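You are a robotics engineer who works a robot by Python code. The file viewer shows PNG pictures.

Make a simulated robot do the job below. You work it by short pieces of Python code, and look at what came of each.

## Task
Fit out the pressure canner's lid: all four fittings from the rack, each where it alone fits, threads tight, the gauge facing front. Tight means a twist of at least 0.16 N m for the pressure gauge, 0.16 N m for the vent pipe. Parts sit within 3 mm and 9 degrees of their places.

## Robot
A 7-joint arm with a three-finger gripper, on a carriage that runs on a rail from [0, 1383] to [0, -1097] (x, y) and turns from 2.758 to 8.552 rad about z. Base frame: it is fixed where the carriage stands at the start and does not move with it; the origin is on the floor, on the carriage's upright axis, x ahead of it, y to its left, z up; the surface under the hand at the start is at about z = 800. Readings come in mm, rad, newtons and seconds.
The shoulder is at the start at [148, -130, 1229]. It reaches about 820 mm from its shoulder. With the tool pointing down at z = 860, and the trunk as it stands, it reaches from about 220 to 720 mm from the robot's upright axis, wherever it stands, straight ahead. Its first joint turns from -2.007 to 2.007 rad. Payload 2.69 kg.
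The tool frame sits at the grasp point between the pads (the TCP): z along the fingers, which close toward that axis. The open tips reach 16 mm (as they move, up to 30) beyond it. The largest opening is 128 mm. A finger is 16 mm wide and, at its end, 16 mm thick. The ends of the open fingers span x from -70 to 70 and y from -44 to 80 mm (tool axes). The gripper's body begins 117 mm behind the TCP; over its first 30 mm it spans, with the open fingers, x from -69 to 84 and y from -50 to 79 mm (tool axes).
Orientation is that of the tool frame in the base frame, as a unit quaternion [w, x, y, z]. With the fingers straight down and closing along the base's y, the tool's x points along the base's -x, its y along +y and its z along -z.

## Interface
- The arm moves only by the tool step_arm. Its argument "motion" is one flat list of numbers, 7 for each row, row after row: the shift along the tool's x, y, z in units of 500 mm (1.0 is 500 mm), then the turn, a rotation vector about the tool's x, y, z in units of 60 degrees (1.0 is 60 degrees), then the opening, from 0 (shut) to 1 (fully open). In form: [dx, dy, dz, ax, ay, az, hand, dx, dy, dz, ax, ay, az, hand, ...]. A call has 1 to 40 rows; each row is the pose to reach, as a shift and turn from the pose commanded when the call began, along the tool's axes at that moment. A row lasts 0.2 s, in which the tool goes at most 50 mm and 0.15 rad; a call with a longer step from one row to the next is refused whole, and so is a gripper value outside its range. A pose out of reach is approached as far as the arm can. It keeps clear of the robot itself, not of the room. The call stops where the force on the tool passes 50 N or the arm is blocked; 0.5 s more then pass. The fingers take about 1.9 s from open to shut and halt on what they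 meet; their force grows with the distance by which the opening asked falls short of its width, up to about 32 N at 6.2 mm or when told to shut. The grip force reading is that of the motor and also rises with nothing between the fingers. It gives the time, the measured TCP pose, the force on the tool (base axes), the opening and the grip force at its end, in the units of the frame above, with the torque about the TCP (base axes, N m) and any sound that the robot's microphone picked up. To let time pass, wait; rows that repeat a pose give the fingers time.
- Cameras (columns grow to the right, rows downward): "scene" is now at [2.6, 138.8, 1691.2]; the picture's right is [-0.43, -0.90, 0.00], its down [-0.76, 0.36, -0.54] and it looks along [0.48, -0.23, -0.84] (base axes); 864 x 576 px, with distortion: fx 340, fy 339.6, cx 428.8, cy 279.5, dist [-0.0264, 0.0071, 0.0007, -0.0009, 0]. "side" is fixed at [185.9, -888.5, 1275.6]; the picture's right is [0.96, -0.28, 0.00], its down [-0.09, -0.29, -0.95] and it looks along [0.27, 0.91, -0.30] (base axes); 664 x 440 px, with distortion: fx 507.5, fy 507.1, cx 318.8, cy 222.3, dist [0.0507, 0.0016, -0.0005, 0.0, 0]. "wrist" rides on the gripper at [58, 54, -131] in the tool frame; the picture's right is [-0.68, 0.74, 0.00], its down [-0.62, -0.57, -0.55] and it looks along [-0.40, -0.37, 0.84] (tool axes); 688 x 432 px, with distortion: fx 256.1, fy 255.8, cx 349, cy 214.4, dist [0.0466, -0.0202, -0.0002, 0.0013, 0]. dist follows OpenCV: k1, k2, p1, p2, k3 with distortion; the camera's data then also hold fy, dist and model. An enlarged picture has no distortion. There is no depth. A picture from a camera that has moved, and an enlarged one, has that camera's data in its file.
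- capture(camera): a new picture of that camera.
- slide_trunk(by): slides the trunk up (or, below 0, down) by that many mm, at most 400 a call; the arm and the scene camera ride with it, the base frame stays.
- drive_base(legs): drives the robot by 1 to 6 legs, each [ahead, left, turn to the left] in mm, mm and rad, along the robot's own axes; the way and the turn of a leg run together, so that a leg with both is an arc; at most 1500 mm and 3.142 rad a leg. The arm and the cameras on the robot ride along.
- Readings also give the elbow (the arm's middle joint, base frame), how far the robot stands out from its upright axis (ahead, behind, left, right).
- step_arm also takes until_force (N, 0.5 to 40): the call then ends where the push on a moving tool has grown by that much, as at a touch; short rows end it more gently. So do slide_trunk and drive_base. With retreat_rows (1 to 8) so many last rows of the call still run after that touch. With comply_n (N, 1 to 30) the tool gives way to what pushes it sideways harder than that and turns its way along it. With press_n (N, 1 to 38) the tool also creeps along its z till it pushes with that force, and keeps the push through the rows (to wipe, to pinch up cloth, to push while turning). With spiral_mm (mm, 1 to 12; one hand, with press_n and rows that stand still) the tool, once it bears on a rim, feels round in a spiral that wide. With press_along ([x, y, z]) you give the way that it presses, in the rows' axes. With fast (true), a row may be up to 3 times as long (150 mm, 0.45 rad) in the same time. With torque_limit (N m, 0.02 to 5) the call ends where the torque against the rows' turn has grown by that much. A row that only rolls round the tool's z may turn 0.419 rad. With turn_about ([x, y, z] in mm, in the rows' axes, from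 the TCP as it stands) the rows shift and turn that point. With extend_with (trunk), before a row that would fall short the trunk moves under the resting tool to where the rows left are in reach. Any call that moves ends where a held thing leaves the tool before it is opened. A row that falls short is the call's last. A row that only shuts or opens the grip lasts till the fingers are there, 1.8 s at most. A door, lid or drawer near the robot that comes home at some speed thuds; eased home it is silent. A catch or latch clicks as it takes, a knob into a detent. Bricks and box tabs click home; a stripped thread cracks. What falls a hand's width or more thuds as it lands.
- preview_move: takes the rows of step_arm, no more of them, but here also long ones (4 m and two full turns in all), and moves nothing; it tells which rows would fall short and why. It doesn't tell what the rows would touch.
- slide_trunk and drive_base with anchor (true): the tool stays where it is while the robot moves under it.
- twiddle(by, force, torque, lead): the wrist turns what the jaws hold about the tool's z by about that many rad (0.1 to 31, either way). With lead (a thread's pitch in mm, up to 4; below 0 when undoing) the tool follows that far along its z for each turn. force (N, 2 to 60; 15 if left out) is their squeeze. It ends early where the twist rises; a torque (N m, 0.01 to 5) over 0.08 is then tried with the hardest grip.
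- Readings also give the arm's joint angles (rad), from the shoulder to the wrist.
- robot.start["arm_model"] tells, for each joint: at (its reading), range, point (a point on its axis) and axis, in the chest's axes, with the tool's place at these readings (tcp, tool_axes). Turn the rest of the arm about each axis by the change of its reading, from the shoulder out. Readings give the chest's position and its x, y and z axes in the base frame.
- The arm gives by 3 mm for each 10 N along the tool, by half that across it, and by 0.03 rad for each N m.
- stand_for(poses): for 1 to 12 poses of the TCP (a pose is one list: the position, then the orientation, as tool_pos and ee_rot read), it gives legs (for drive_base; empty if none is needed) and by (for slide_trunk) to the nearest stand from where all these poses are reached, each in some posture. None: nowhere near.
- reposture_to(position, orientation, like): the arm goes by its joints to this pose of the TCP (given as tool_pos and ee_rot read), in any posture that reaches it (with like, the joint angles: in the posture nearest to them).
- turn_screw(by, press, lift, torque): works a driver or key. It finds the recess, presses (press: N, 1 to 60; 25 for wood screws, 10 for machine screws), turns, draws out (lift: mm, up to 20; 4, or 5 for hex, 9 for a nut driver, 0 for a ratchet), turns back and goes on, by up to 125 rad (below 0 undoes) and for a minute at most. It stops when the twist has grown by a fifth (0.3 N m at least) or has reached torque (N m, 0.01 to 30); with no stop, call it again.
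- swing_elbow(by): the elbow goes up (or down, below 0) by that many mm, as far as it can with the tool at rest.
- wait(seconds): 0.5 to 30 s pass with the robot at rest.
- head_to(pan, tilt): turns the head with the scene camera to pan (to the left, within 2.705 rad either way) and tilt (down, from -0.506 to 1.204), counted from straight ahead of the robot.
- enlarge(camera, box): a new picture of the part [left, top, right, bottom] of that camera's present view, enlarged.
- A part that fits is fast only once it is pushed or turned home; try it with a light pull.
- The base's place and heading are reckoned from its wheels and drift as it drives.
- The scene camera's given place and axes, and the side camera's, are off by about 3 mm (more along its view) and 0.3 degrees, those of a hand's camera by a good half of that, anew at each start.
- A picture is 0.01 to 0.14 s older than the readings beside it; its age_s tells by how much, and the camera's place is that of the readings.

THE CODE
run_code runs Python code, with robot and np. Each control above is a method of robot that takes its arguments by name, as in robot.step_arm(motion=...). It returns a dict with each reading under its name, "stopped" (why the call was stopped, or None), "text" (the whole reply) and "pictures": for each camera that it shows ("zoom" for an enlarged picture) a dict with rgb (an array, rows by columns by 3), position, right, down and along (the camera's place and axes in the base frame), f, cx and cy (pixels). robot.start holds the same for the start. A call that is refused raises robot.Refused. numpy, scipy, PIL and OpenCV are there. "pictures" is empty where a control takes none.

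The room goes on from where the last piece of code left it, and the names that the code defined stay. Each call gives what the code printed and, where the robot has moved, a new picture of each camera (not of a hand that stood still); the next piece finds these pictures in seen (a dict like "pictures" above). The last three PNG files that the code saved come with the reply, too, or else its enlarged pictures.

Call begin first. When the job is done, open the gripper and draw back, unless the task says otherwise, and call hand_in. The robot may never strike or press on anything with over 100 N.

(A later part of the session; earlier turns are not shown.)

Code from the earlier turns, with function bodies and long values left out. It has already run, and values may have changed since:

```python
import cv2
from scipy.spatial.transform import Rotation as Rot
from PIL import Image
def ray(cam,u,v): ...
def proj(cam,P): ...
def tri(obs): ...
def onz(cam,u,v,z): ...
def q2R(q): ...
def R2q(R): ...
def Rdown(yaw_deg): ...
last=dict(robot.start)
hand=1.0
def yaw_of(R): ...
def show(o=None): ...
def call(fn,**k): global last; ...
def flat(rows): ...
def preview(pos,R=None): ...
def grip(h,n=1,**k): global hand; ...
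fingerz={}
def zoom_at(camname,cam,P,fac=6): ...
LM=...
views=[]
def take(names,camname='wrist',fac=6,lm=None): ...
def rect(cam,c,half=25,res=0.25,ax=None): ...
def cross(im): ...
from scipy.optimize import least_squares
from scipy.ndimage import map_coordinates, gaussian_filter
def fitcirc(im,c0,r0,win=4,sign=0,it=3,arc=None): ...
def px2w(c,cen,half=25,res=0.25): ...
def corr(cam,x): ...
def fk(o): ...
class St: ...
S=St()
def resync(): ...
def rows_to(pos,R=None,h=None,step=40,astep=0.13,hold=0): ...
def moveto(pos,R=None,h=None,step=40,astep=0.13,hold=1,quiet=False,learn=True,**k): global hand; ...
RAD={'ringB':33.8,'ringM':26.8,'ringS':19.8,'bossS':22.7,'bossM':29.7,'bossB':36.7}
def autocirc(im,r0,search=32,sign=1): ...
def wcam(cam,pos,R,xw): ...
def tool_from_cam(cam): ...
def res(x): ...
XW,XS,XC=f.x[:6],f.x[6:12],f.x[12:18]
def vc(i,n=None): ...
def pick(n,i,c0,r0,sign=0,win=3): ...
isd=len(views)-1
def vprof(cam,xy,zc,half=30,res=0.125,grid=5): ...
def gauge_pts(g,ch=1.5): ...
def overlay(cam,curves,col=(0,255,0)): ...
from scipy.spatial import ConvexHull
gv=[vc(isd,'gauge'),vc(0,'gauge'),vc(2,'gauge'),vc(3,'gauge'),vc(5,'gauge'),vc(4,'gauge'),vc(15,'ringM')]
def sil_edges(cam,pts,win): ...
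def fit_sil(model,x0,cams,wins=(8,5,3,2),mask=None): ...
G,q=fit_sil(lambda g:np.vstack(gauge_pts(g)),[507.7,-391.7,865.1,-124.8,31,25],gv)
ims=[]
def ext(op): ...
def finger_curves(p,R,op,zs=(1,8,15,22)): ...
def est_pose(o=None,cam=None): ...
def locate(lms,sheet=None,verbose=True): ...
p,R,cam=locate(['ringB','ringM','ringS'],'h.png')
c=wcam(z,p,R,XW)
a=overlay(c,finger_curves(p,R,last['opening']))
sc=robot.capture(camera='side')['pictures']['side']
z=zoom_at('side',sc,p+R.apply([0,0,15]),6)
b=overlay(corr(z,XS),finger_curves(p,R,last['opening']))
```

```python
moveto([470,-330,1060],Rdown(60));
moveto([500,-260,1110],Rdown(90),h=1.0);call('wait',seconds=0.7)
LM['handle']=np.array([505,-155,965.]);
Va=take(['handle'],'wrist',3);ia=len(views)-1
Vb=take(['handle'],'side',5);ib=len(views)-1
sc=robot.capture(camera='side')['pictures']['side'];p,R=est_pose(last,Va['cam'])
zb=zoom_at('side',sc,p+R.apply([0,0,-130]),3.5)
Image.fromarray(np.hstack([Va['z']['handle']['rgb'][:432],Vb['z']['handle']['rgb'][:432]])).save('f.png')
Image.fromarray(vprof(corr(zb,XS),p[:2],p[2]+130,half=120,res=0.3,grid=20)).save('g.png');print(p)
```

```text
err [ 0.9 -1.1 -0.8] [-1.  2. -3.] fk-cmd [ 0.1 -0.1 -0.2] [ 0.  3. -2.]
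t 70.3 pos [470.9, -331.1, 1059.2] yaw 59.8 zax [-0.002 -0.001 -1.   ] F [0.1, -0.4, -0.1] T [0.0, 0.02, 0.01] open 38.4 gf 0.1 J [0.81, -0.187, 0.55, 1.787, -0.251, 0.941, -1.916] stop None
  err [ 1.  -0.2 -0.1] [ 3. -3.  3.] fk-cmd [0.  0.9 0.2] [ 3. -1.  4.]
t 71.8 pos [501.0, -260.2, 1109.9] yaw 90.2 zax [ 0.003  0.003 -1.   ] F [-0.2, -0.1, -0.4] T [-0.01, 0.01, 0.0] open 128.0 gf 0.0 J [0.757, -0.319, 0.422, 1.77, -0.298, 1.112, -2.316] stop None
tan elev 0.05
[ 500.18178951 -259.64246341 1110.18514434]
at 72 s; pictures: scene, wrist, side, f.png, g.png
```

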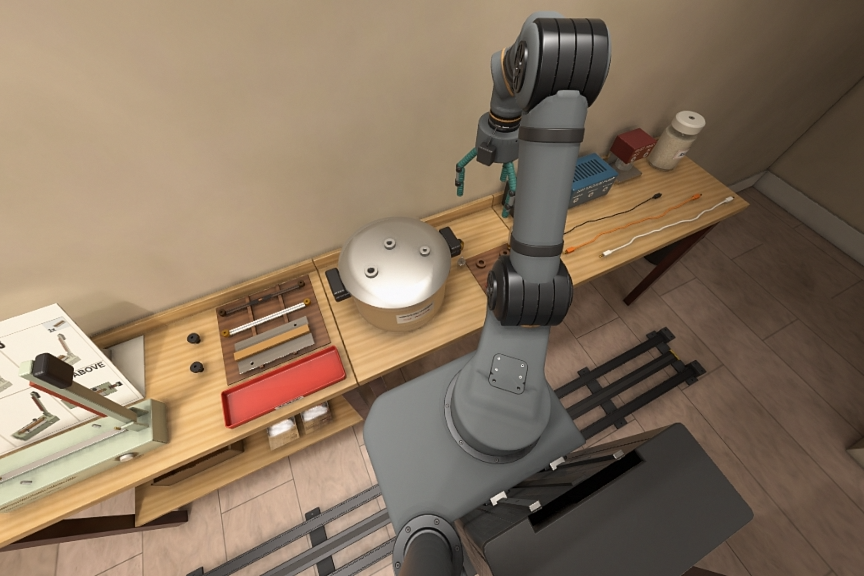

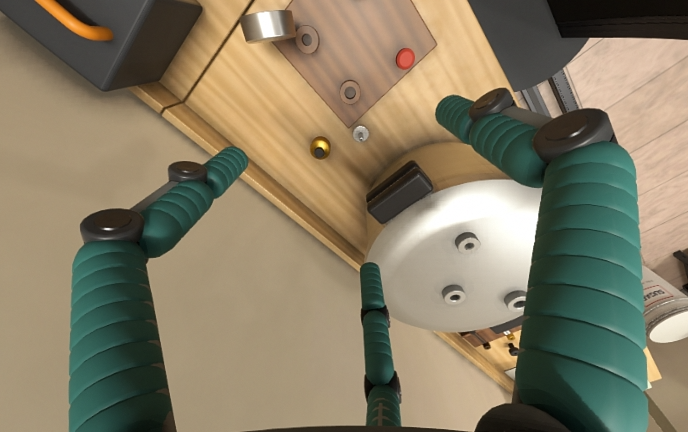

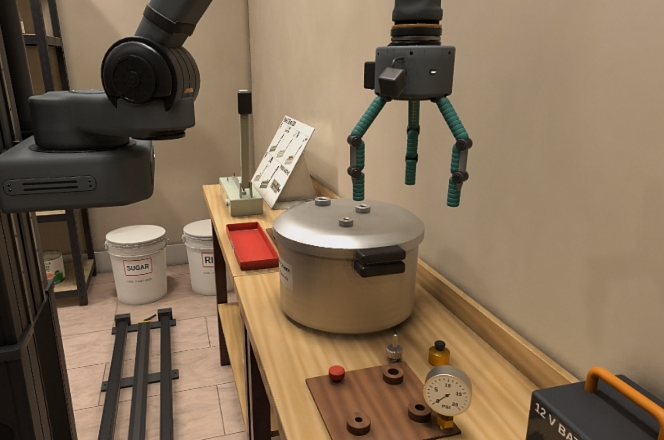

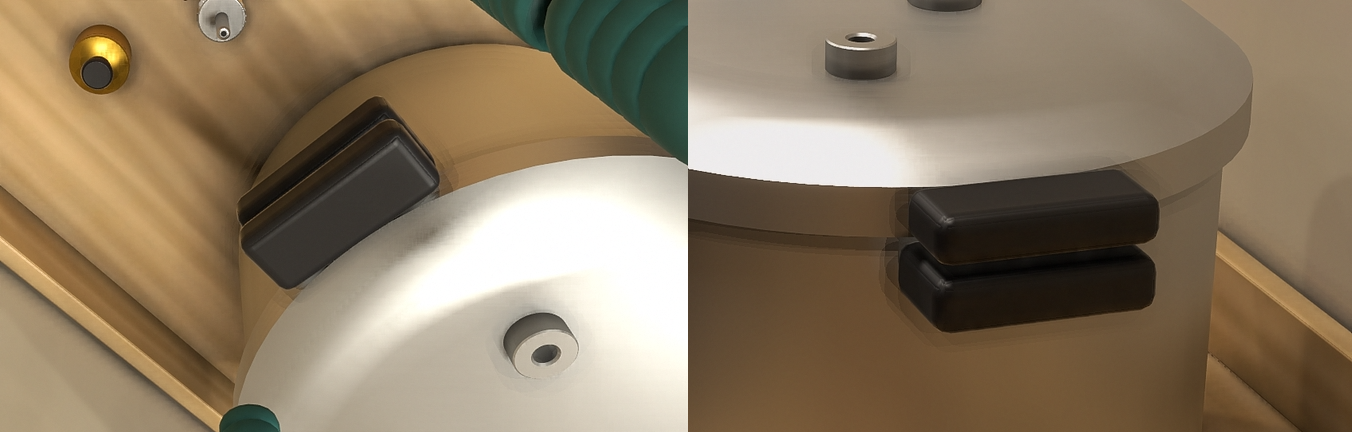

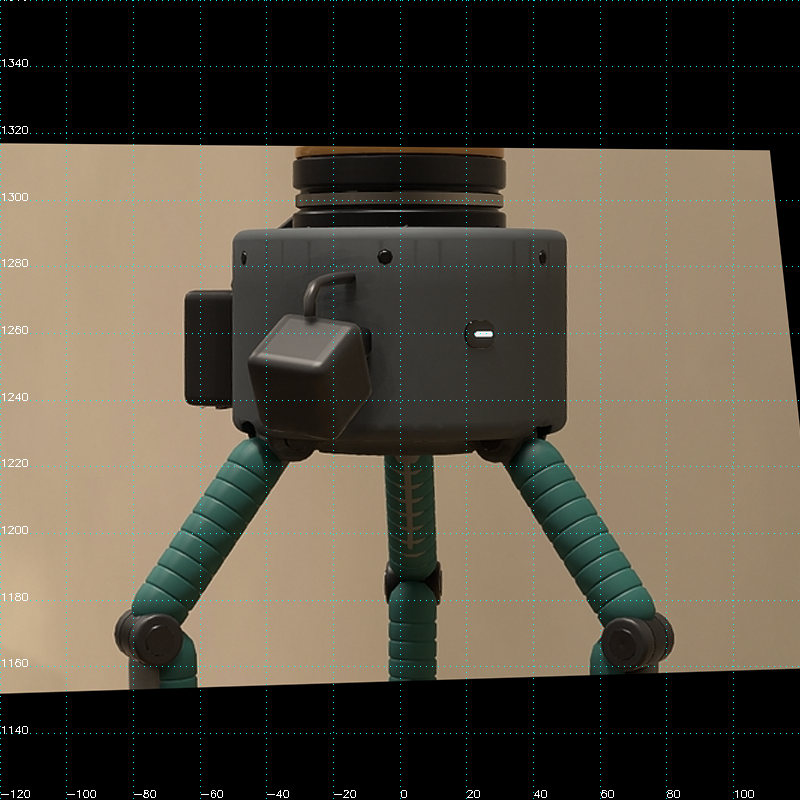

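```python
ca=vc(ia,'handle');cb=vc(ib,'handle')
print(tri([(ca,397,140),(cb,946-688,221)]),tri([(ca,246,240),(cb,1153-688,203)]))
print(tri([(ca,380,98),(cb,944-688,330)]))
Image.fromarray(np.hstack([vprof(cb,[508,-160],950,half=60,res=0.25,grid=10)])).save('g.png')
im=rect(vc(ia),[508,-180,972],half=80,res=0.25)
for k in range(-80,80,10):
    j=int((k+80)*4);im[j,::6]=(0,255,255);im[::6,j]=(0,255,255);cv2.putText(im,'%d'%(-180-k),(0,j),0,0.35,(255,255,255),1);cv2.putText(im,'%d'%(508+k),(j,635),0,0.35,(255,255,255),1)
Image.fromarray(im).save('f.png')
```

```text
(array([ 472.3, -175.6,  974.7]), [0.5, 0.5]) (array([ 542.7, -180.4,  975.1]), [0.0, 0.0])
(array([ 471.2, -176.5,  937.2]), [0.6, 0.6])
tan elev 0.408
at 72 s; pictures: g.png, f.png
```

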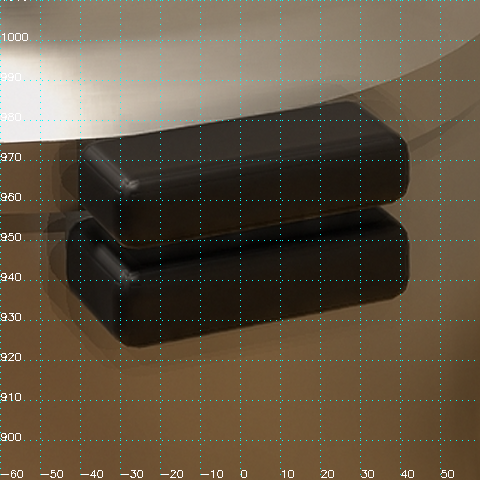

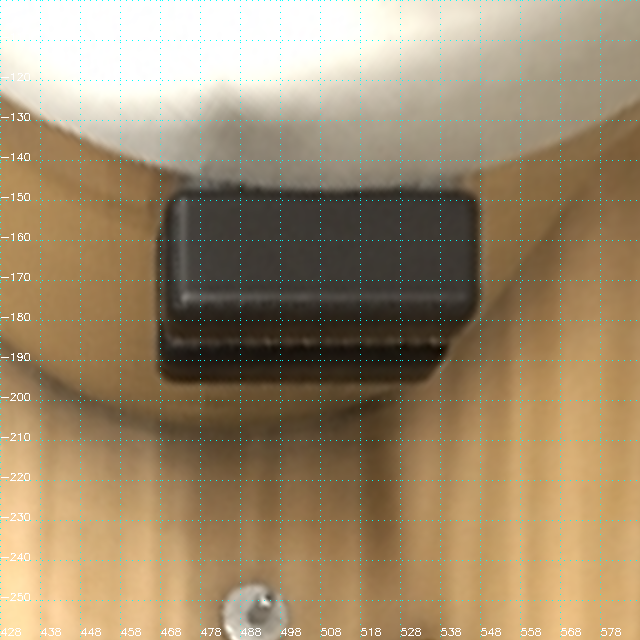

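```python
RINGS=['ringB','ringM','ringS'];BOSS=['bossS','bossM','bossB']
def turn_to(pos,yaw0,yaw1,**k):
    n=int(np.ceil(abs(yaw1-yaw0)/150));p0=S.p.copy()
    for i in range(1,n+1): moveto(p0+(np.array(pos)-p0)*i/n,Rdown(yaw0+(yaw1-yaw0)*i/n),quiet=(i<n),**k)
def servo(pos,R,lms,tol=0.3,n=3,sheet=None):
    for i in range(n+1):
        call('wait',seconds=0.6)
        p,Rm,cam=locate(lms,sheet)
        S.p,S.R,S.n=p,Rm,8
        e=np.array(pos)-p;er=(R*Rm.inv()).as_rotvec()
        tip=e+np.cross(er,Rm.apply([0,0,30]))
        if (np.linalg.norm(tip[:2])<tol and abs(e[2])<0.6 and np.linalg.norm(er)<0.005) or i==n: break
        moveto(pos,R,quiet=True,learn=False)
    print('servo err',e.round(2),(er*1e3).round(1))
    return p,Rm,cam
def views2(P,curves=None,p=None,R=None,fw=4,fs=5,name='f.png',Ps=None):
    cam=robot.capture(camera='wrist')['pictures']['wrist']
    if p is None: p,R=est_pose(last,cam)
    cw=wcam(zoom_at('wrist',cam,P,fw),p,R,XW)
    sc=robot.capture(camera='side')['pictures']['side'];cs=corr(zoom_at('side',sc,P if Ps is None else Ps,fs),XS)
    a=overlay(cw,curves or []);b=overlay(cs,curves or [])
    Image.fromarray(np.hstack([a[:432],b[:432]])).save(name)
    return cw,cs
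def circ(c,r_,n=40):
    th=np.linspace(0,2*np.pi,n,endpoint=False);return np.array(c,float)+np.c_[r_*np.cos(th),r_*np.sin(th),0*th]
turn_to([500,-290,1060],90,-180,h=20/128)
VX,VY=515.5,-216.1
print(preview([VX,VY,865],Rdown(-180)))
moveto([VX,VY-15,960],Rdown(-180),step=30)
moveto([VX,VY,900],Rdown(-180),step=15)
p,R,cam=servo([VX,VY,900],Rdown(-180),RINGS,sheet='h.png')
cw,cs=views2([VX,VY,850],[circ([VX,VY,847.2],1.5,12),circ([VX,VY,821.1],12)],p,R,fs=2.2,Ps=[VX,VY,925])
```

```text
err [-0.6 -1.3 -0.3] [ 2. -4. -4.] fk-cmd [-0.5  1.2  0.2] [ 1. -3. -3.]
t 80.8 pos [499.4, -291.3, 1059.7] yaw 179.8 zax [ 0.004  0.002 -1.   ] F [0.4, 0.4, -0.6] T [0.01, -0.02, 0.01] open 20.0 gf 0.0 J [0.197, 0.541, 0.586, 1.714, -0.257, 0.981, 2.143] stop None
every row is in reach
  err [ 0.7  1.1 -1.5] [ 0. -2.  2.] fk-cmd [ 0.2  2.6 -0.7] [ 1. -3.  0.]
t 82.3 pos [516.2, -230.0, 958.5] yaw -179.9 zax [ 0.002  0.    -1.   ] F [0.2, -1.0, -0.4] T [0.02, 0.01, 0.0] open 20.0 gf 0.0 J [0.035, 0.609, 0.792, 1.843, -0.145, 0.585, 2.344] stop None
  err [ 0.5 -0.2 -0.3] [ 0. -4.  2.] fk-cmd [-0.3  1.1 -0.3] [ 1. -2.  0.]
t 83.6 pos [516.0, -216.3, 899.7] yaw -179.9 zax [ 0.004  0.    -1.   ] F [0.2, -0.2, -1.3] T [-0.02, 0.0, 0.01] open 20.0 gf 0.0 J [-0.005, 0.635, 0.956, 1.833, -0.096, 0.407, 2.402] stop None
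locate ['ringM', 'ringS'] pos [ 514.74 -215.67  900.  ] yaw -179.98 zax [ 0.0042  0.0013 -1.    ] corr [-0.2  0.3 -0.3  0.6 -0.5 -0.7] res 0.03
locate ['ringM', 'ringS'] pos [ 515.57 -216.23  899.97] yaw 180.00 zax [ 0.0044  0.0013 -1.    ] corr [ 0.3  0.2 -0.5  0.8 -0.9  0.3] res 0.03
servo err [-0.07  0.13  0.03] [-1.3  4.4  0. ]
at 85 s; pictures: scene, wrist, side, h.png, f.png
```

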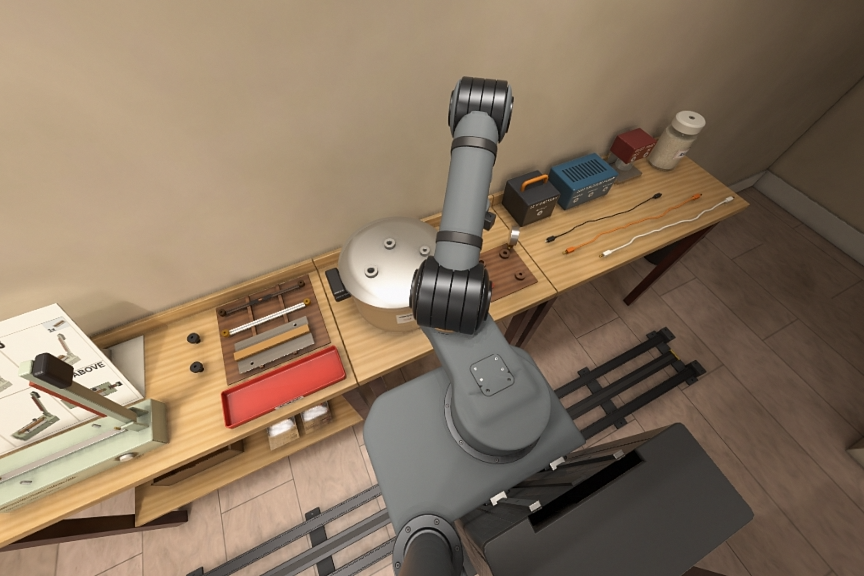

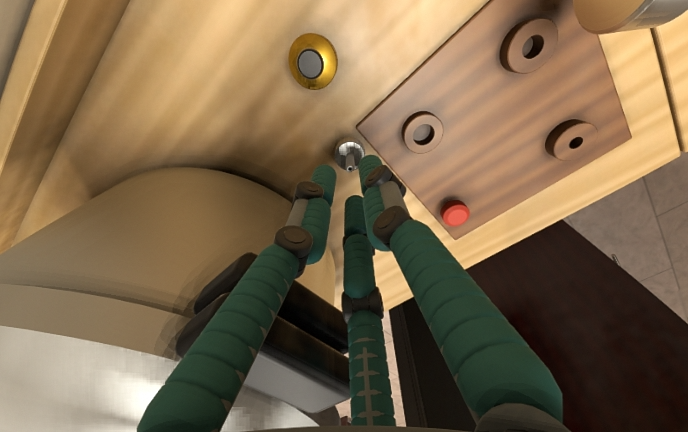

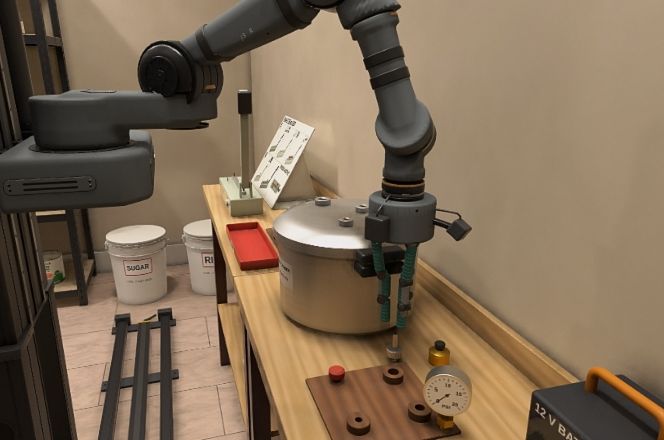

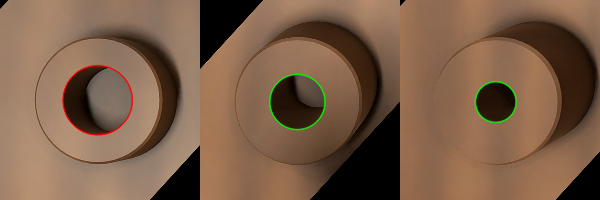

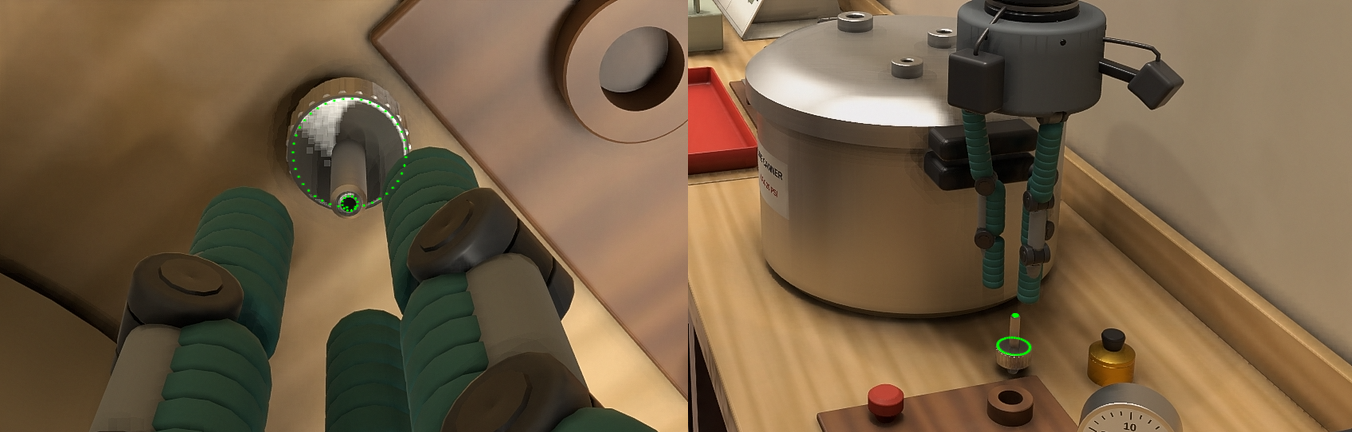

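```python
RAD={'ringB':34.6,'ringM':27.4,'ringS':20.2,'bossS':23.0,'bossM':30.1,'bossB':37.2}
moveto([VX,VY,864.5],None,step=5,until_force=4,learn=False)
p,R,cam=servo([VX,VY,864.5],S.R,RINGS,tol=0.25,sheet='h.png')
cw,cs=views2([VX,VY,840],[circ([VX,VY,847.2],1.5,12),circ([VX,VY,821.1],12)],p,R,fs=2.2,Ps=[VX,VY,905])
```

```text
err [ 0.9 -0.4  1.1] [-7.  6. -2.] fk-cmd [ 1.  -0.4  0.5] [-8.  5. -2.]
t 87.3 pos [516.4, -216.5, 865.6] yaw 179.9 zax [-0.002 -0.006 -1.   ] F [-0.4, 0.0, 1.3] T [0.01, -0.02, -0.02] open 20.0 gf 0.1 J [-0.012, 0.639, 1.066, 1.778, -0.106, 0.34, 2.45] stop None
locate ['ringB', 'ringM', 'ringS'] pos [ 515.72 -216.29  864.75] yaw 179.96 zax [-0.0011 -0.0052 -1.    ] corr [ 0.4  0.  -0.5  1.  -0.5  1. ] res 0.03
locate ['ringB', 'ringM', 'ringS'] pos [ 515.72 -216.41  864.69] yaw 179.97 zax [ 0.0016  0.0025 -1.    ] corr [-0.8 -0.3 -0.4  1.  -0.8 -1. ] res 0.08
locate ['ringB', 'ringM', 'ringS'] pos [ 514.77 -216.02  864.68] yaw 179.96 zax [ 0.002   0.0031 -1.    ] corr [-0.3  0.8  0.1  0.4  0.2 -0.6] res 0.02
locate ['ringB', 'ringM', 'ringS'] pos [ 515.71 -216.43  863.55] yaw 179.97 zax [ 0.0013  0.0022 -1.    ] corr [-0.5 -0.1 -0.2  0.7 -0.4  0.4] res 0.04
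servo err [-0.21  0.33  0.95] [-0.9 -3.1  0.5]
at 91 s; pictures: scene, wrist, side, h.png, f.png
```

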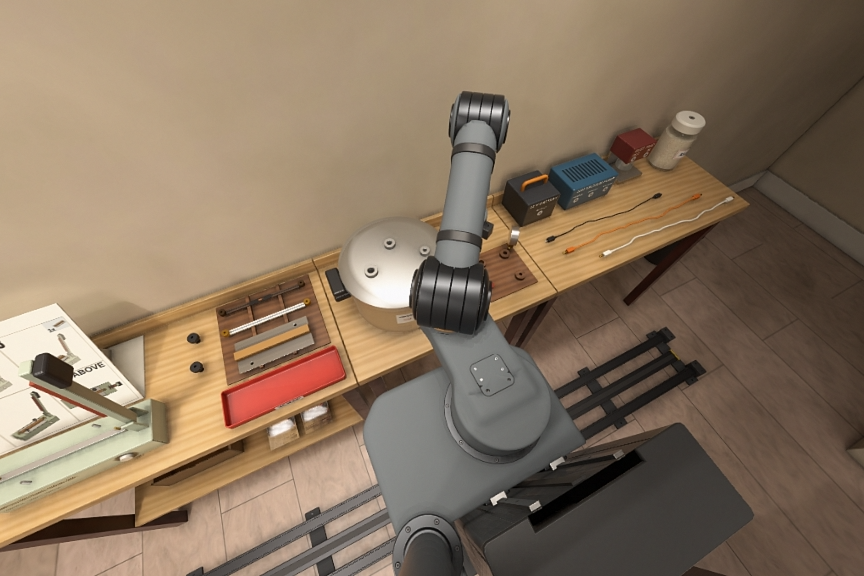

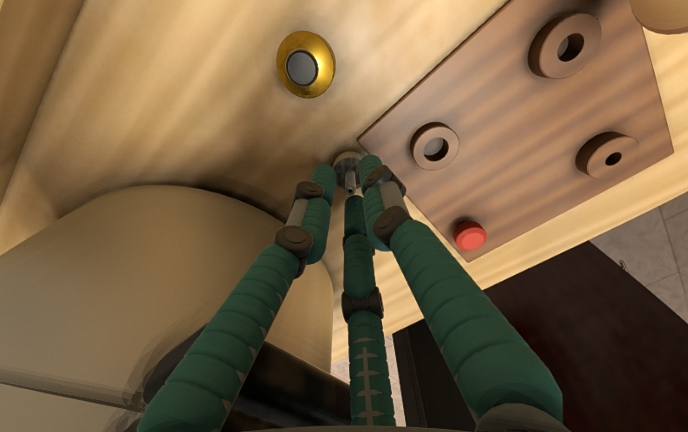

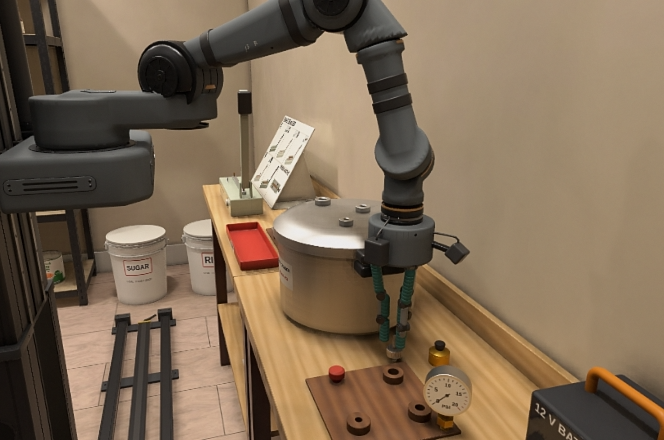

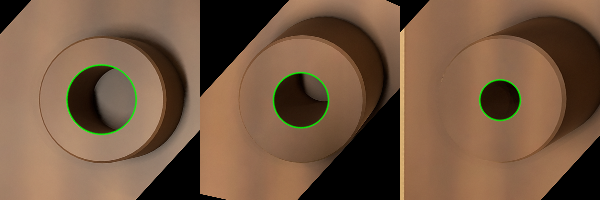

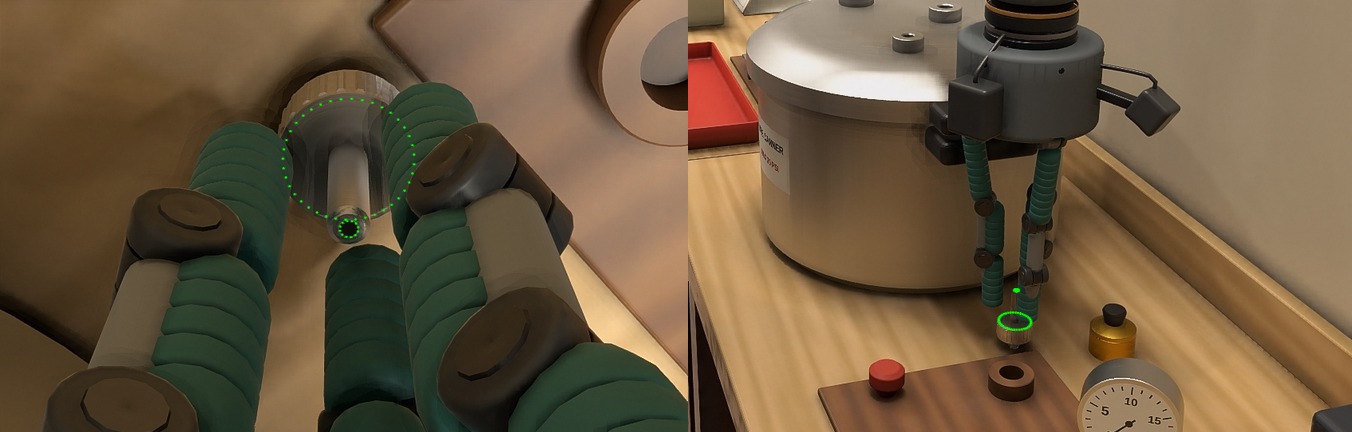

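```python
def grip_rows(ops):
    global hand
    hand=ops[-1]/128
    o=call('step_arm',motion=flat([[0,0,0,0,0,0,x/128] for x in ops]));show(o);return o
grip_rows([15,11,7,3,0,0])
call('wait',seconds=0.5);show()
moveto(S.p+[0,0,22],None,step=5,learn=False)
call('wait',seconds=0.6);show()
p,R,cam=locate(RINGS)
cw,cs=views2(p+R.apply([0,0,45]),[],p,R,fs=6,fw=5)
```

```text
t 94.2 pos [515.8, -216.4, 863.6] yaw 180.0 zax [ 0.004  0.    -1.   ] F [0.1, 0.2, 0.1] T [-0.02, -0.01, 0.0] open 6.9 gf 23.6 J [-0.009, 0.639, 1.066, 1.787, -0.072, 0.33, 2.417] stop None
t 94.7 pos [515.9, -216.4, 863.6] yaw 180.0 zax [ 0.004  0.    -1.   ] F [0.7, -0.4, -0.6] T [-0.04, -0.02, -0.02] open 6.9 gf 23.0 J [-0.009, 0.639, 1.066, 1.787, -0.072, 0.33, 2.417] stop None
  err [0.9 1.4 0.9] [-2. -3.  3.] fk-cmd [0.7 0.9 1.1] [-3. -5.  1.]
t 96.1 pos [516.6, -215.0, 886.4] yaw -179.9 zax [ 0.004  0.    -1.   ] F [0.3, 0.6, -0.7] T [-0.01, 0.03, -0.01] open 6.9 gf 23.2 J [-0.01, 0.641, 0.997, 1.815, -0.086, 0.375, 2.407] stop None
t 96.7 pos [516.9, -215.0, 886.2] yaw 180.0 zax [ 0.004  0.    -1.   ] F [0.8, -0.1, -1.1] T [0.03, -0.01, -0.02] open 6.9 gf 23.6 J [-0.01, 0.641, 0.998, 1.813, -0.086, 0.377, 2.407] stop None
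locate ['ringB', 'ringM', 'ringS'] pos [ 516.1 -215.5  886. ] yaw -179.99 zax [ 0.0046  0.0011 -1.    ] corr [-0.4 -0.8 -0.2 -0.1 -0.2 -0.1] res 0.05
at 97 s; pictures: scene, wrist, side, f.png
```

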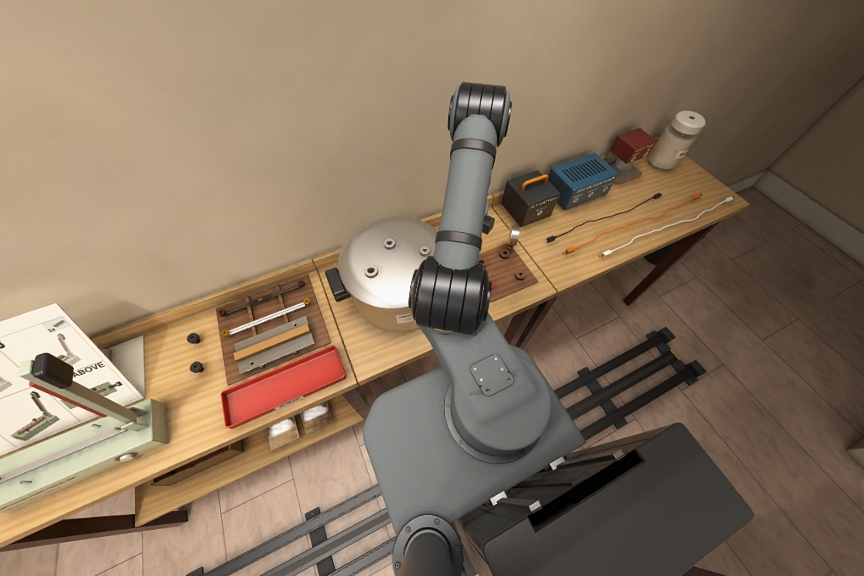

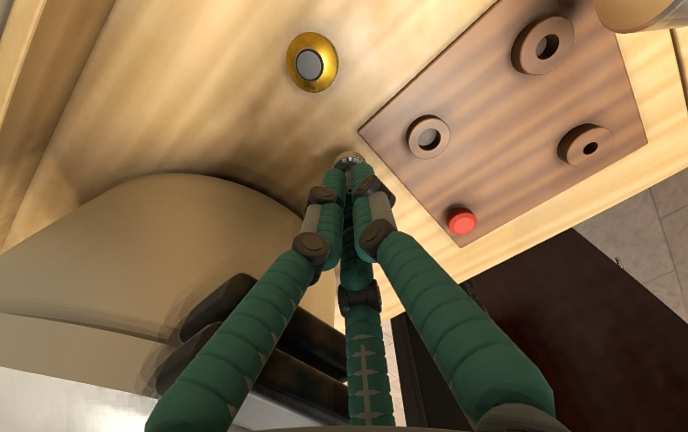

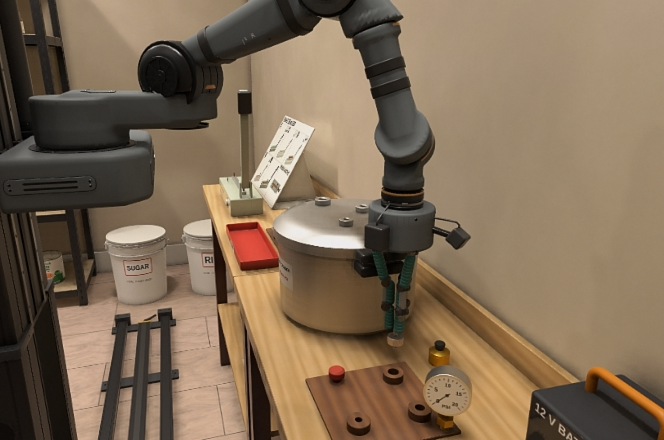

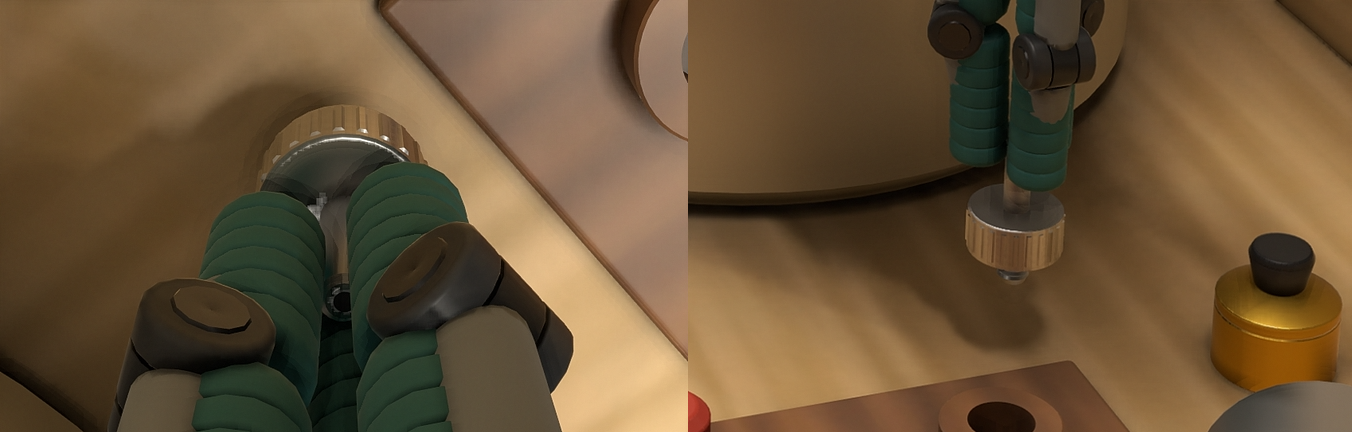

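```python
moveto([VX,VY-25,960],None,step=20,quiet=True)
moveto([VX,VY-25,1110],None,step=30,quiet=True)
BS=LM['bossS']
turn_to([BS[0],BS[1],1110],-180,30,step=25,astep=0.11)
def vent_curves(p,R,L):
    out=[]
    for z,r_ in [(0,3.3),(9,13.2),(21,12.5)]:
        out.append(p+R.apply(circ([0,0,L-z],r_,24)))
    return out
ims=[]
for yaw in [30,120]:
    moveto([BS[0],BS[1],1082],Rdown(yaw),step=10,quiet=True)
    call('wait',seconds=0.6);show()
    p,R,cam=locate(BOSS,'h.png')
    sc=robot.capture(camera='side')['pictures']['side'];cs=corr(zoom_at('side',sc,BS+[0,0,20],6),XS)
    ims.append(vprof(cs,(p+R.apply([0,0,63]))[:2],1030,half=30,res=0.1))
Image.fromarray(np.hstack(ims)).save('f.png')
```

```text
clock: 100.0
tool_pos: [513.7, -242.3, 1112.6]
ee_rot: [0.0, 1.0, 0.0, 0.002]
ft_force: [0.0, 0.0, -0.1]
wrist_torque: [0.02, 0.0, -0.03]
opening: 2.6
gripper_force: 12.0
joint angles: [0.112, 0.534, 0.454, 1.705, -0.309, 1.148, 2.18]
elbow: [340.9, -113.1, 1491.6]
joints allow a turn about the tool's z of: [0.873, -5.411]
trunk travel left (down, up): [-866.0, 124.0]
robot x, y, heading: [-0.3, -0.3, 0.001]
stands out: [597.0, 218.0, 1593.0, 1307.0]
chest position: [0.0, 0.8, 1249.3]
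chest axes: [[1.0, 0.0, -0.0001], [0.0, 1.0, 0.0], [0.0001, 0.0, 1.0]]
head pan, tilt: [-0.447, 1.004]
heard: thud
stopped in row 6: the held thing left the tool; the commanded pose is now the measured one
  err [-1.6 -0.2 -0.5] [-2. -1.  0.] fk-cmd [-1.4  0.9  0. ] [-1. -1.  1.]
t 107.5 pos [476.1, -74.4, 1109.5] yaw 30.0 zax [ 0.001 -0.002 -1.   ] F [-0.3, -0.2, 0.2] T [0.04, -0.01, -0.01] open 2.6 gf 12.4 J [0.312, -0.216, 0.148, 2.199, -0.246, 0.925, -0.864] stop None
t 109.1 pos [478.5, -73.7, 1082.6] yaw 29.9 zax [ 0.  0. -1.] F [-0.3, 0.7, -0.4] T [0.0, -0.01, -0.01] open 2.6 gf 11.7 J [0.309, -0.211, 0.215, 2.25, -0.204, 0.787, -0.826] stop None
locate ['bossS', 'bossM', 'bossB'] pos [ 477.02  -73.81 1082.48] yaw 29.96 zax [-0.e+00 -8.e-04 -1.e+00] corr [-0.4 -0.3 -0.5 -0.9  0.3  0.6] res 0.02
tan elev 0.283
t 112.6 pos [476.9, -72.6, 1083.6] yaw 120.1 zax [-0.001 -0.002 -1.   ] F [-0.9, 0.9, 0.4] T [0.01, -0.02, 0.0] open 2.6 gf 12.1 J [0.524, -0.541, 0.248, 2.196, -0.211, 0.817, -2.295] stop None
locate ['bossS'] pos [ 476.26  -73.19 1083.04] yaw 120.11 zax [-0.002 -0.    -1.   ] corr [ 0.5 -0.6 -0.2 -0.4 -0.3 -0. ] res 0.02
tan elev 0.283
at 113 s; pictures: scene, wrist, side, h.png, f.png
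```

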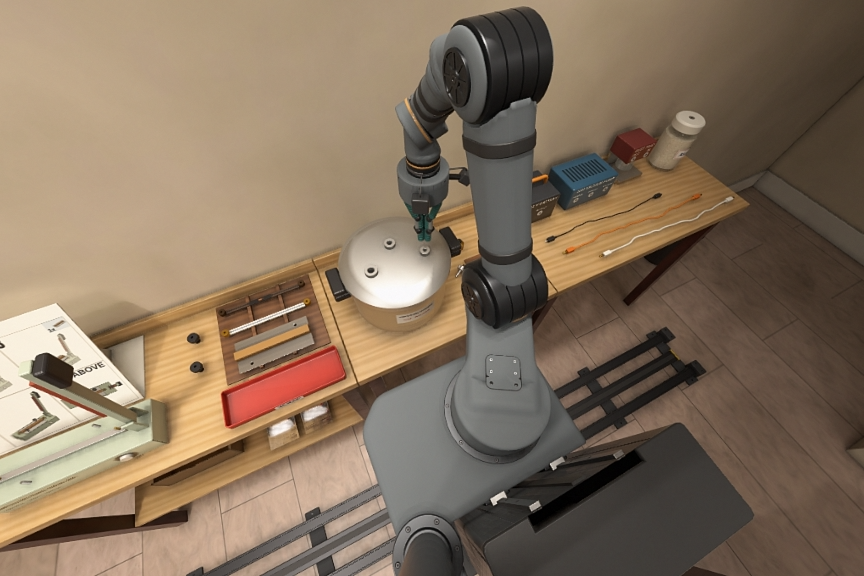

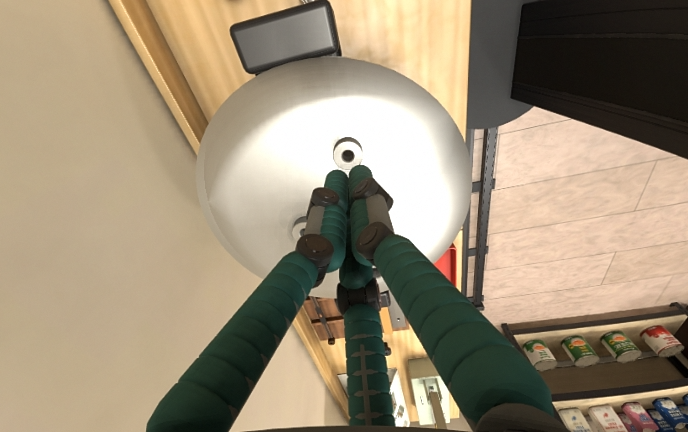

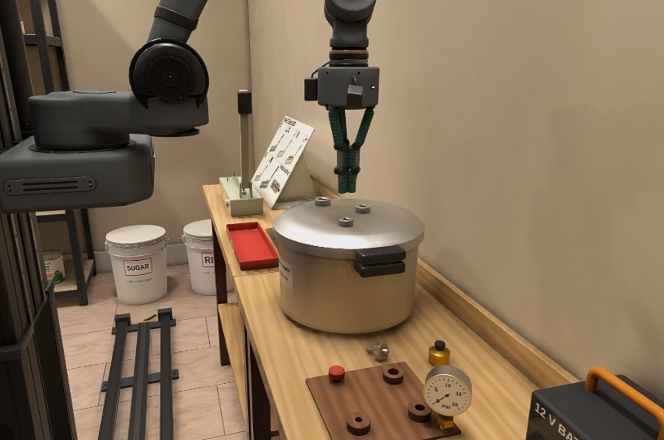

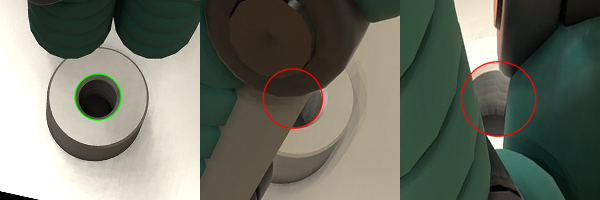

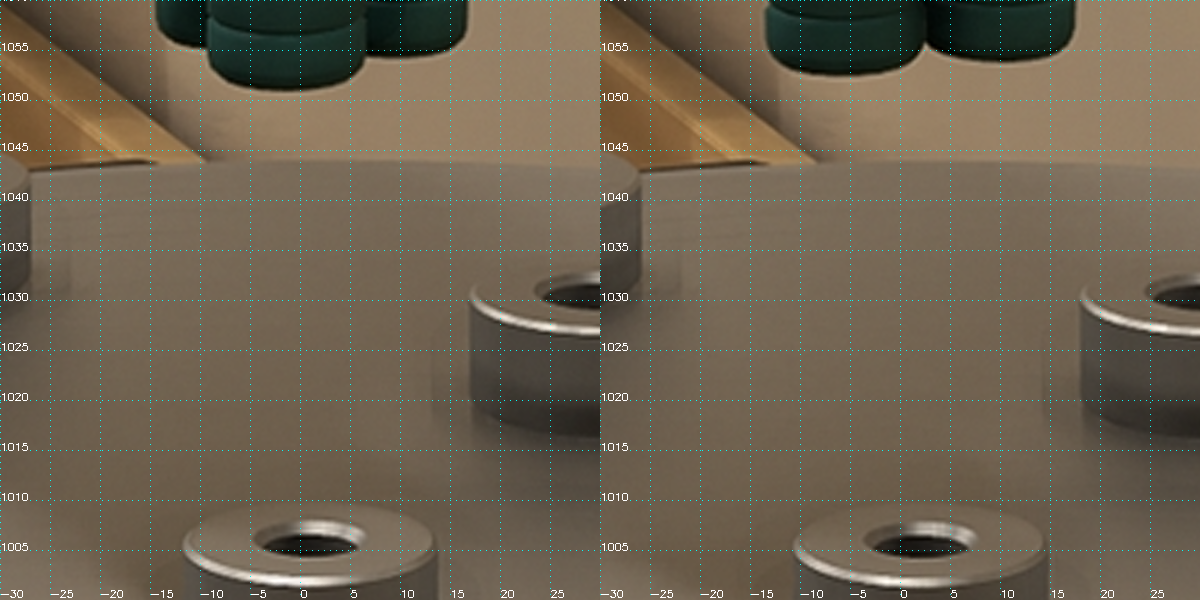

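```python
class Halt(Exception): pass
_moveto=moveto
def moveto(*a,ok=False,**k):
    o=_moveto(*a,**k)
    if 'heard' in o['text'] and not o['stopped']: print('HEARD',[l for l in o['text'].split('\n') if 'heard' in l])
    if o['stopped'] and not ok and 'until_force' not in k and 'torque_limit' not in k: raise Halt(o['stopped'])
    return o
moveto([480,-100,1120],Rdown(120),h=0.75,quiet=True)
moveto([480,-270,1080],Rdown(120),quiet=True)
moveto([470,-280,990],Rdown(100),quiet=True)
call('wait',seconds=0.7)
p,R,cam=locate(RINGS)
LM['vent']=np.array([495,-205,810.])
V=take(['vent','plug','weight'],'wrist');V['pos2'],V['R2']=p,R;ia=len(views)-1
V2=take(['vent','plug','weight','gauge'],'side');ib=len(views)-1
Image.fromarray(np.hstack([V['z']['vent']['rgb'][:432],V2['z']['vent']['rgb'][:432]])).save('f.png')
Image.fromarray(np.hstack([overlay(vc(ib,'gauge'),gauge_pts(G)),overlay(vc(ib,'plug'),[circ(LM['plug'],8.5)]),overlay(vc(ib,'weight'),[circ(LM['weight'],8)])])).save('g.png')
```

```text
locate ['ringB', 'ringM', 'ringS'] pos [ 470.5  -277.57  989.49] yaw 99.96 zax [-0.     -0.0014 -1.    ] corr [ 0.3 -0.5  0.1 -0.8 -0.4  0.1] res 0.03
at 117 s; pictures: scene, wrist, side, f.png, g.png
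```

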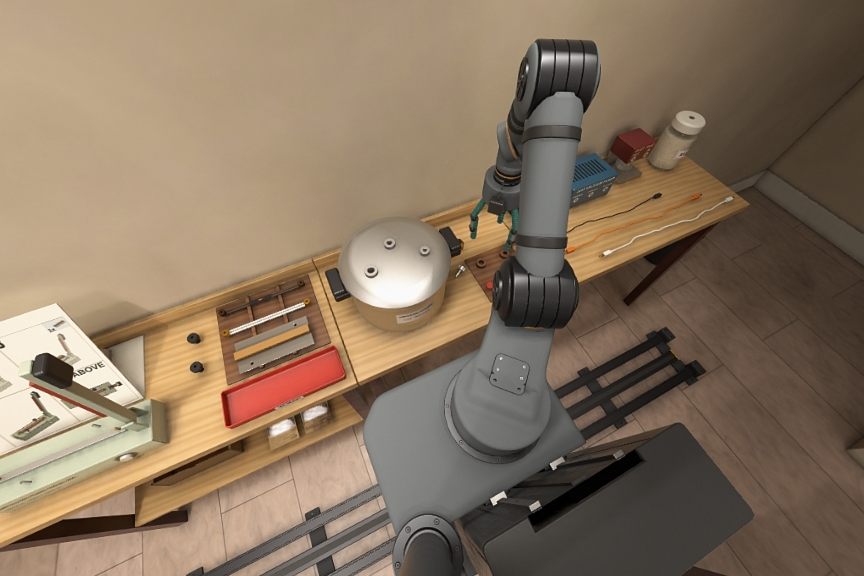

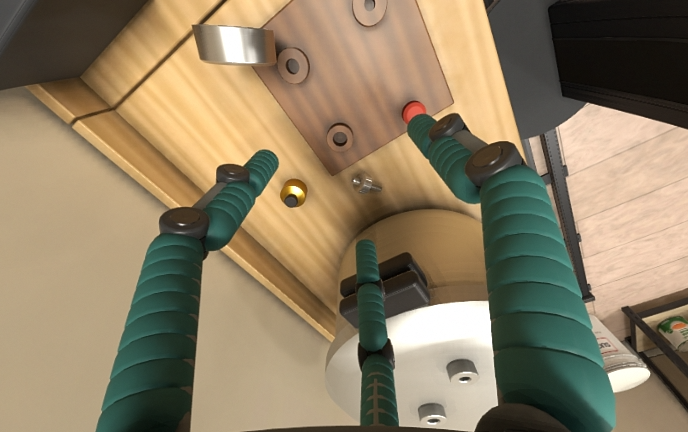

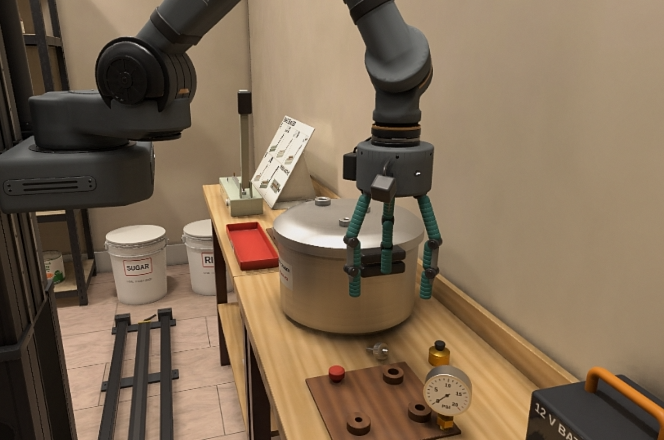

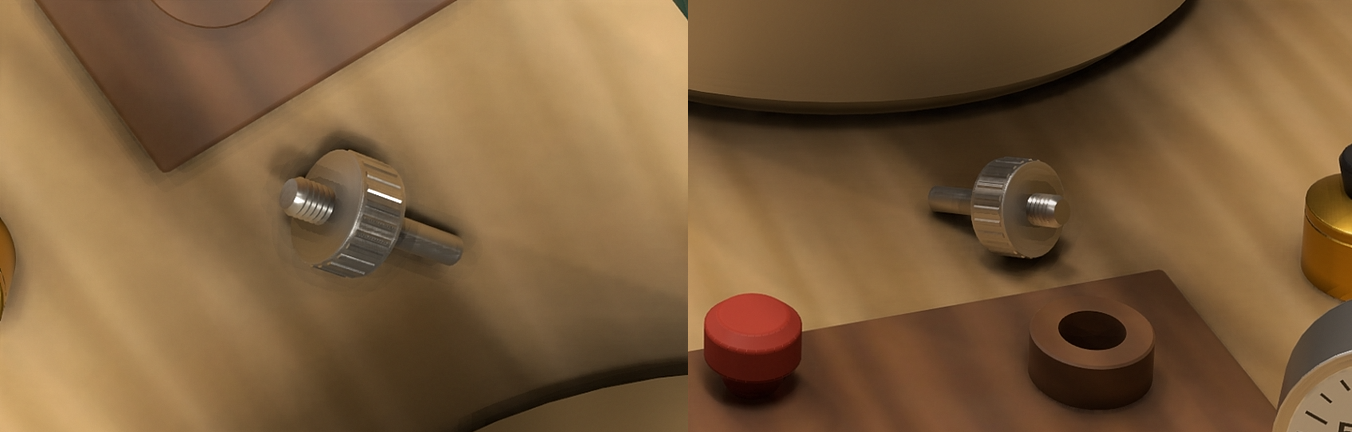

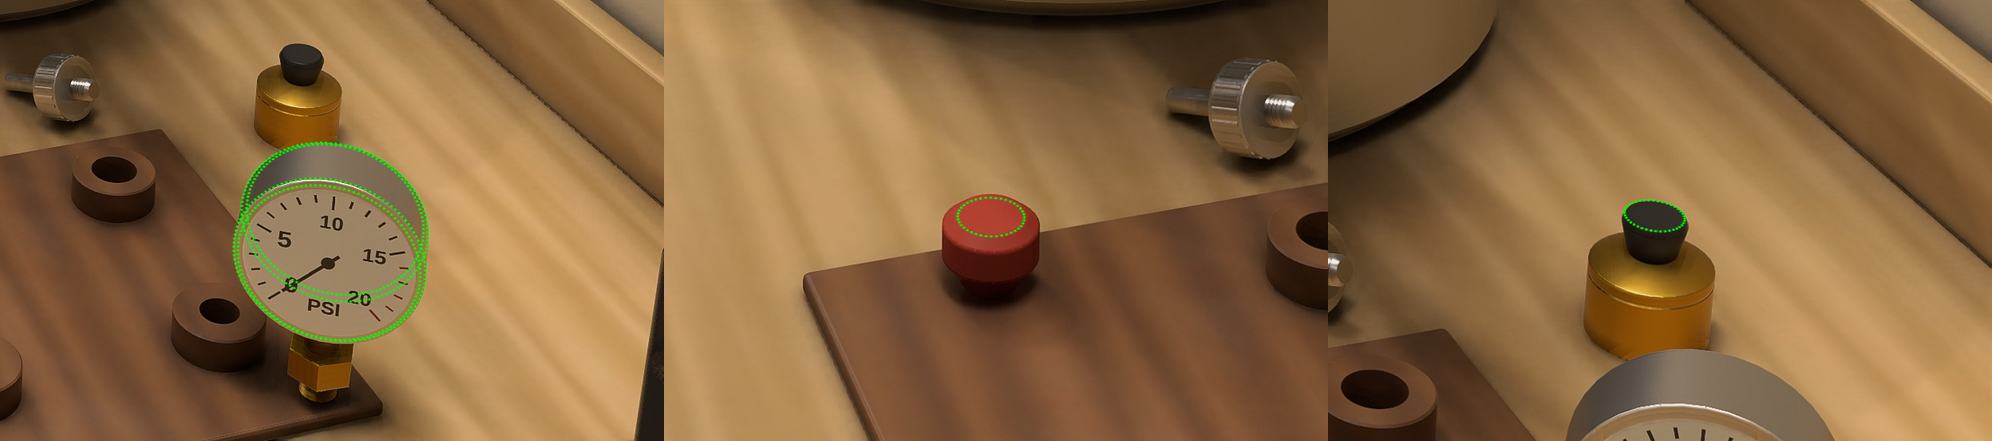

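```python
ca,cb=vc(ia,'vent'),vc(ib,'vent')
print('thread end',tri([(ca,290,193),(cb,1063-688,212)]),'pipe end',tri([(ca,459,251),(cb,933-688,199)]))
RS=LM['ringS'];Y=Rdown(60)
moveto([RS[0],RS[1],930],Y,h=44/128,quiet=True)
moveto([RS[0],RS[1],856],Y,step=15,quiet=True)
servo([RS[0],RS[1],856],Y,RINGS,tol=0.4,n=2)
for tipz in [817,815,813,811,808.5]:
    moveto([RS[0],RS[1],tipz+29.8],Y,step=3,quiet=True,learn=False,until_force=5)
    call('wait',seconds=0.5);p,R,cam=locate(RINGS,verbose=False)
    print('tip z',round(p[2]-29.8,1),p.round(1))
    grip_rows([36,33,30,27,27,27]);grip_rows([44,44])
moveto([RS[0],RS[1],880],Y,step=15,quiet=True)
```

```text
thread end (array([ 502.4, -219.6,  818.5]), [0.4, 0.4]) pipe end (array([ 480.9, -179.4,  802.6]), [0.4, 0.4])
locate ['ringB', 'ringM', 'ringS'] pos [ 397.68 -359.18  855.71] yaw 60.16 zax [-8.0e-04  5.3e-03 -1.0e+00] corr [-0.9 -0.1  0.1 -0.4 -0.2  0.5] res 0.06
locate ['ringB', 'ringM', 'ringS'] pos [ 397.42 -359.19  855.79] yaw 59.64 zax [ 0.0021 -0.0064 -1.    ] corr [-0.6  0.1  0.  -0.5 -0.1  0.5] res 0.06
locate ['ringB', 'ringM', 'ringS'] pos [ 397.4  -359.42  855.68] yaw 60.17 zax [-0.0011  0.005  -1.    ] corr [-0.8 -0.3 -0.1 -0.4 -0.1  0.2] res 0.05
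servo err [0.14 0.48 0.32] [-5.1 -1.1 -3. ]
tip z 818.2 [ 396.5 -358.3  848. ]
t 131.9 pos [396.4, -358.7, 847.4] yaw 59.7 zax [ 0.003 -0.01  -1.   ] F [-2.0, -3.1, 0.7] T [0.12, -0.05, -0.18] open 31.5 gf 14.4 J [0.892, -0.115, 1.075, 1.939, -0.08, 0.136, -1.81] stop None
t 132.9 pos [397.9, -357.4, 848.3] yaw 59.9 zax [-0.004 -0.005 -1.   ] F [0.3, 0.2, -0.9] T [0.01, 0.0, 0.0] open 44.7 gf 0.0 J [0.888, -0.113, 1.079, 1.929, -0.098, 0.157, -1.799] stop None
tip z 815.9 [ 397.2 -357.8  845.7]
t 136.2 pos [397.9, -359.9, 846.0] yaw 59.7 zax [-0.002 -0.004 -1.   ] F [-1.3, -3.5, 0.3] T [-0.11, 0.09, -0.07] open 30.8 gf 12.2 J [0.894, -0.115, 1.086, 1.922, -0.072, 0.155, -1.827] stop None
t 137.0 pos [397.8, -359.1, 844.9] yaw 60.3 zax [-0.002 -0.004 -1.   ] F [0.2, -0.4, 0.2] T [-0.02, -0.01, -0.03] open 44.0 gf 0.1 J [0.894, -0.117, 1.086, 1.922, -0.07, 0.154, -1.836] stop None
tip z 813.9 [ 397.6 -358.2  843.7]
t 139.8 pos [397.9, -359.7, 842.8] yaw 59.9 zax [-0.001 -0.005 -1.   ] F [-2.6, -3.9, 0.9] T [-0.3, 0.16, -0.16] open 30.4 gf 18.2 J [0.892, -0.113, 1.093, 1.922, -0.077, 0.143, -1.817] stop None
t 141.0 pos [397.4, -358.6, 843.0] yaw 59.9 zax [-0.001 -0.005 -1.   ] F [0.7, -0.4, -0.6] T [0.0, 0.0, -0.04] open 44.4 gf 0.1 J [0.892, -0.115, 1.093, 1.923, -0.075, 0.141, -1.819] stop None
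tip z 812.2 [ 397.2 -358.6  842. ]
t 143.9 pos [397.5, -360.3, 841.7] yaw 59.8 zax [-0.001 -0.01  -1.   ] F [-1.2, -2.2, 0.1] T [-0.06, 0.07, 0.01] open 30.8 gf 12.9 J [0.89, -0.112, 1.096, 1.922, -0.082, 0.136, -1.81] stop None
t 144.8 pos [399.0, -357.6, 842.2] yaw 59.8 zax [-0.001 -0.01  -1.   ] F [-0.1, -0.8, 0.1] T [-0.03, -0.01, 0.01] open 43.4 gf 0.0 J [0.888, -0.113, 1.096, 1.923, -0.08, 0.134, -1.81] stop None
tip z 809.6 [ 397.6 -358.   839.4]
t 147.5 pos [398.4, -360.2, 839.4] yaw 59.8 zax [-0.    -0.012 -1.   ] F [-1.6, -1.8, 0.9] T [0.05, -0.02, 0.0] open 30.4 gf 12.5 J [0.888, -0.11, 1.105, 1.918, -0.093, 0.129, -1.794] stop None
t 148.3 pos [398.8, -359.0, 838.9] yaw 60.4 zax [ 0.001 -0.006 -1.   ] F [1.6, 0.9, -0.2] T [0.01, 0.02, -0.02] open 44.5 gf 0.1 J [0.895, -0.117, 1.107, 1.915, -0.054, 0.134, -1.841] stop None
at 149 s; pictures: scene, wrist, side, 385_zoom.png, 386_zoom.png, 387_zoom.png
```

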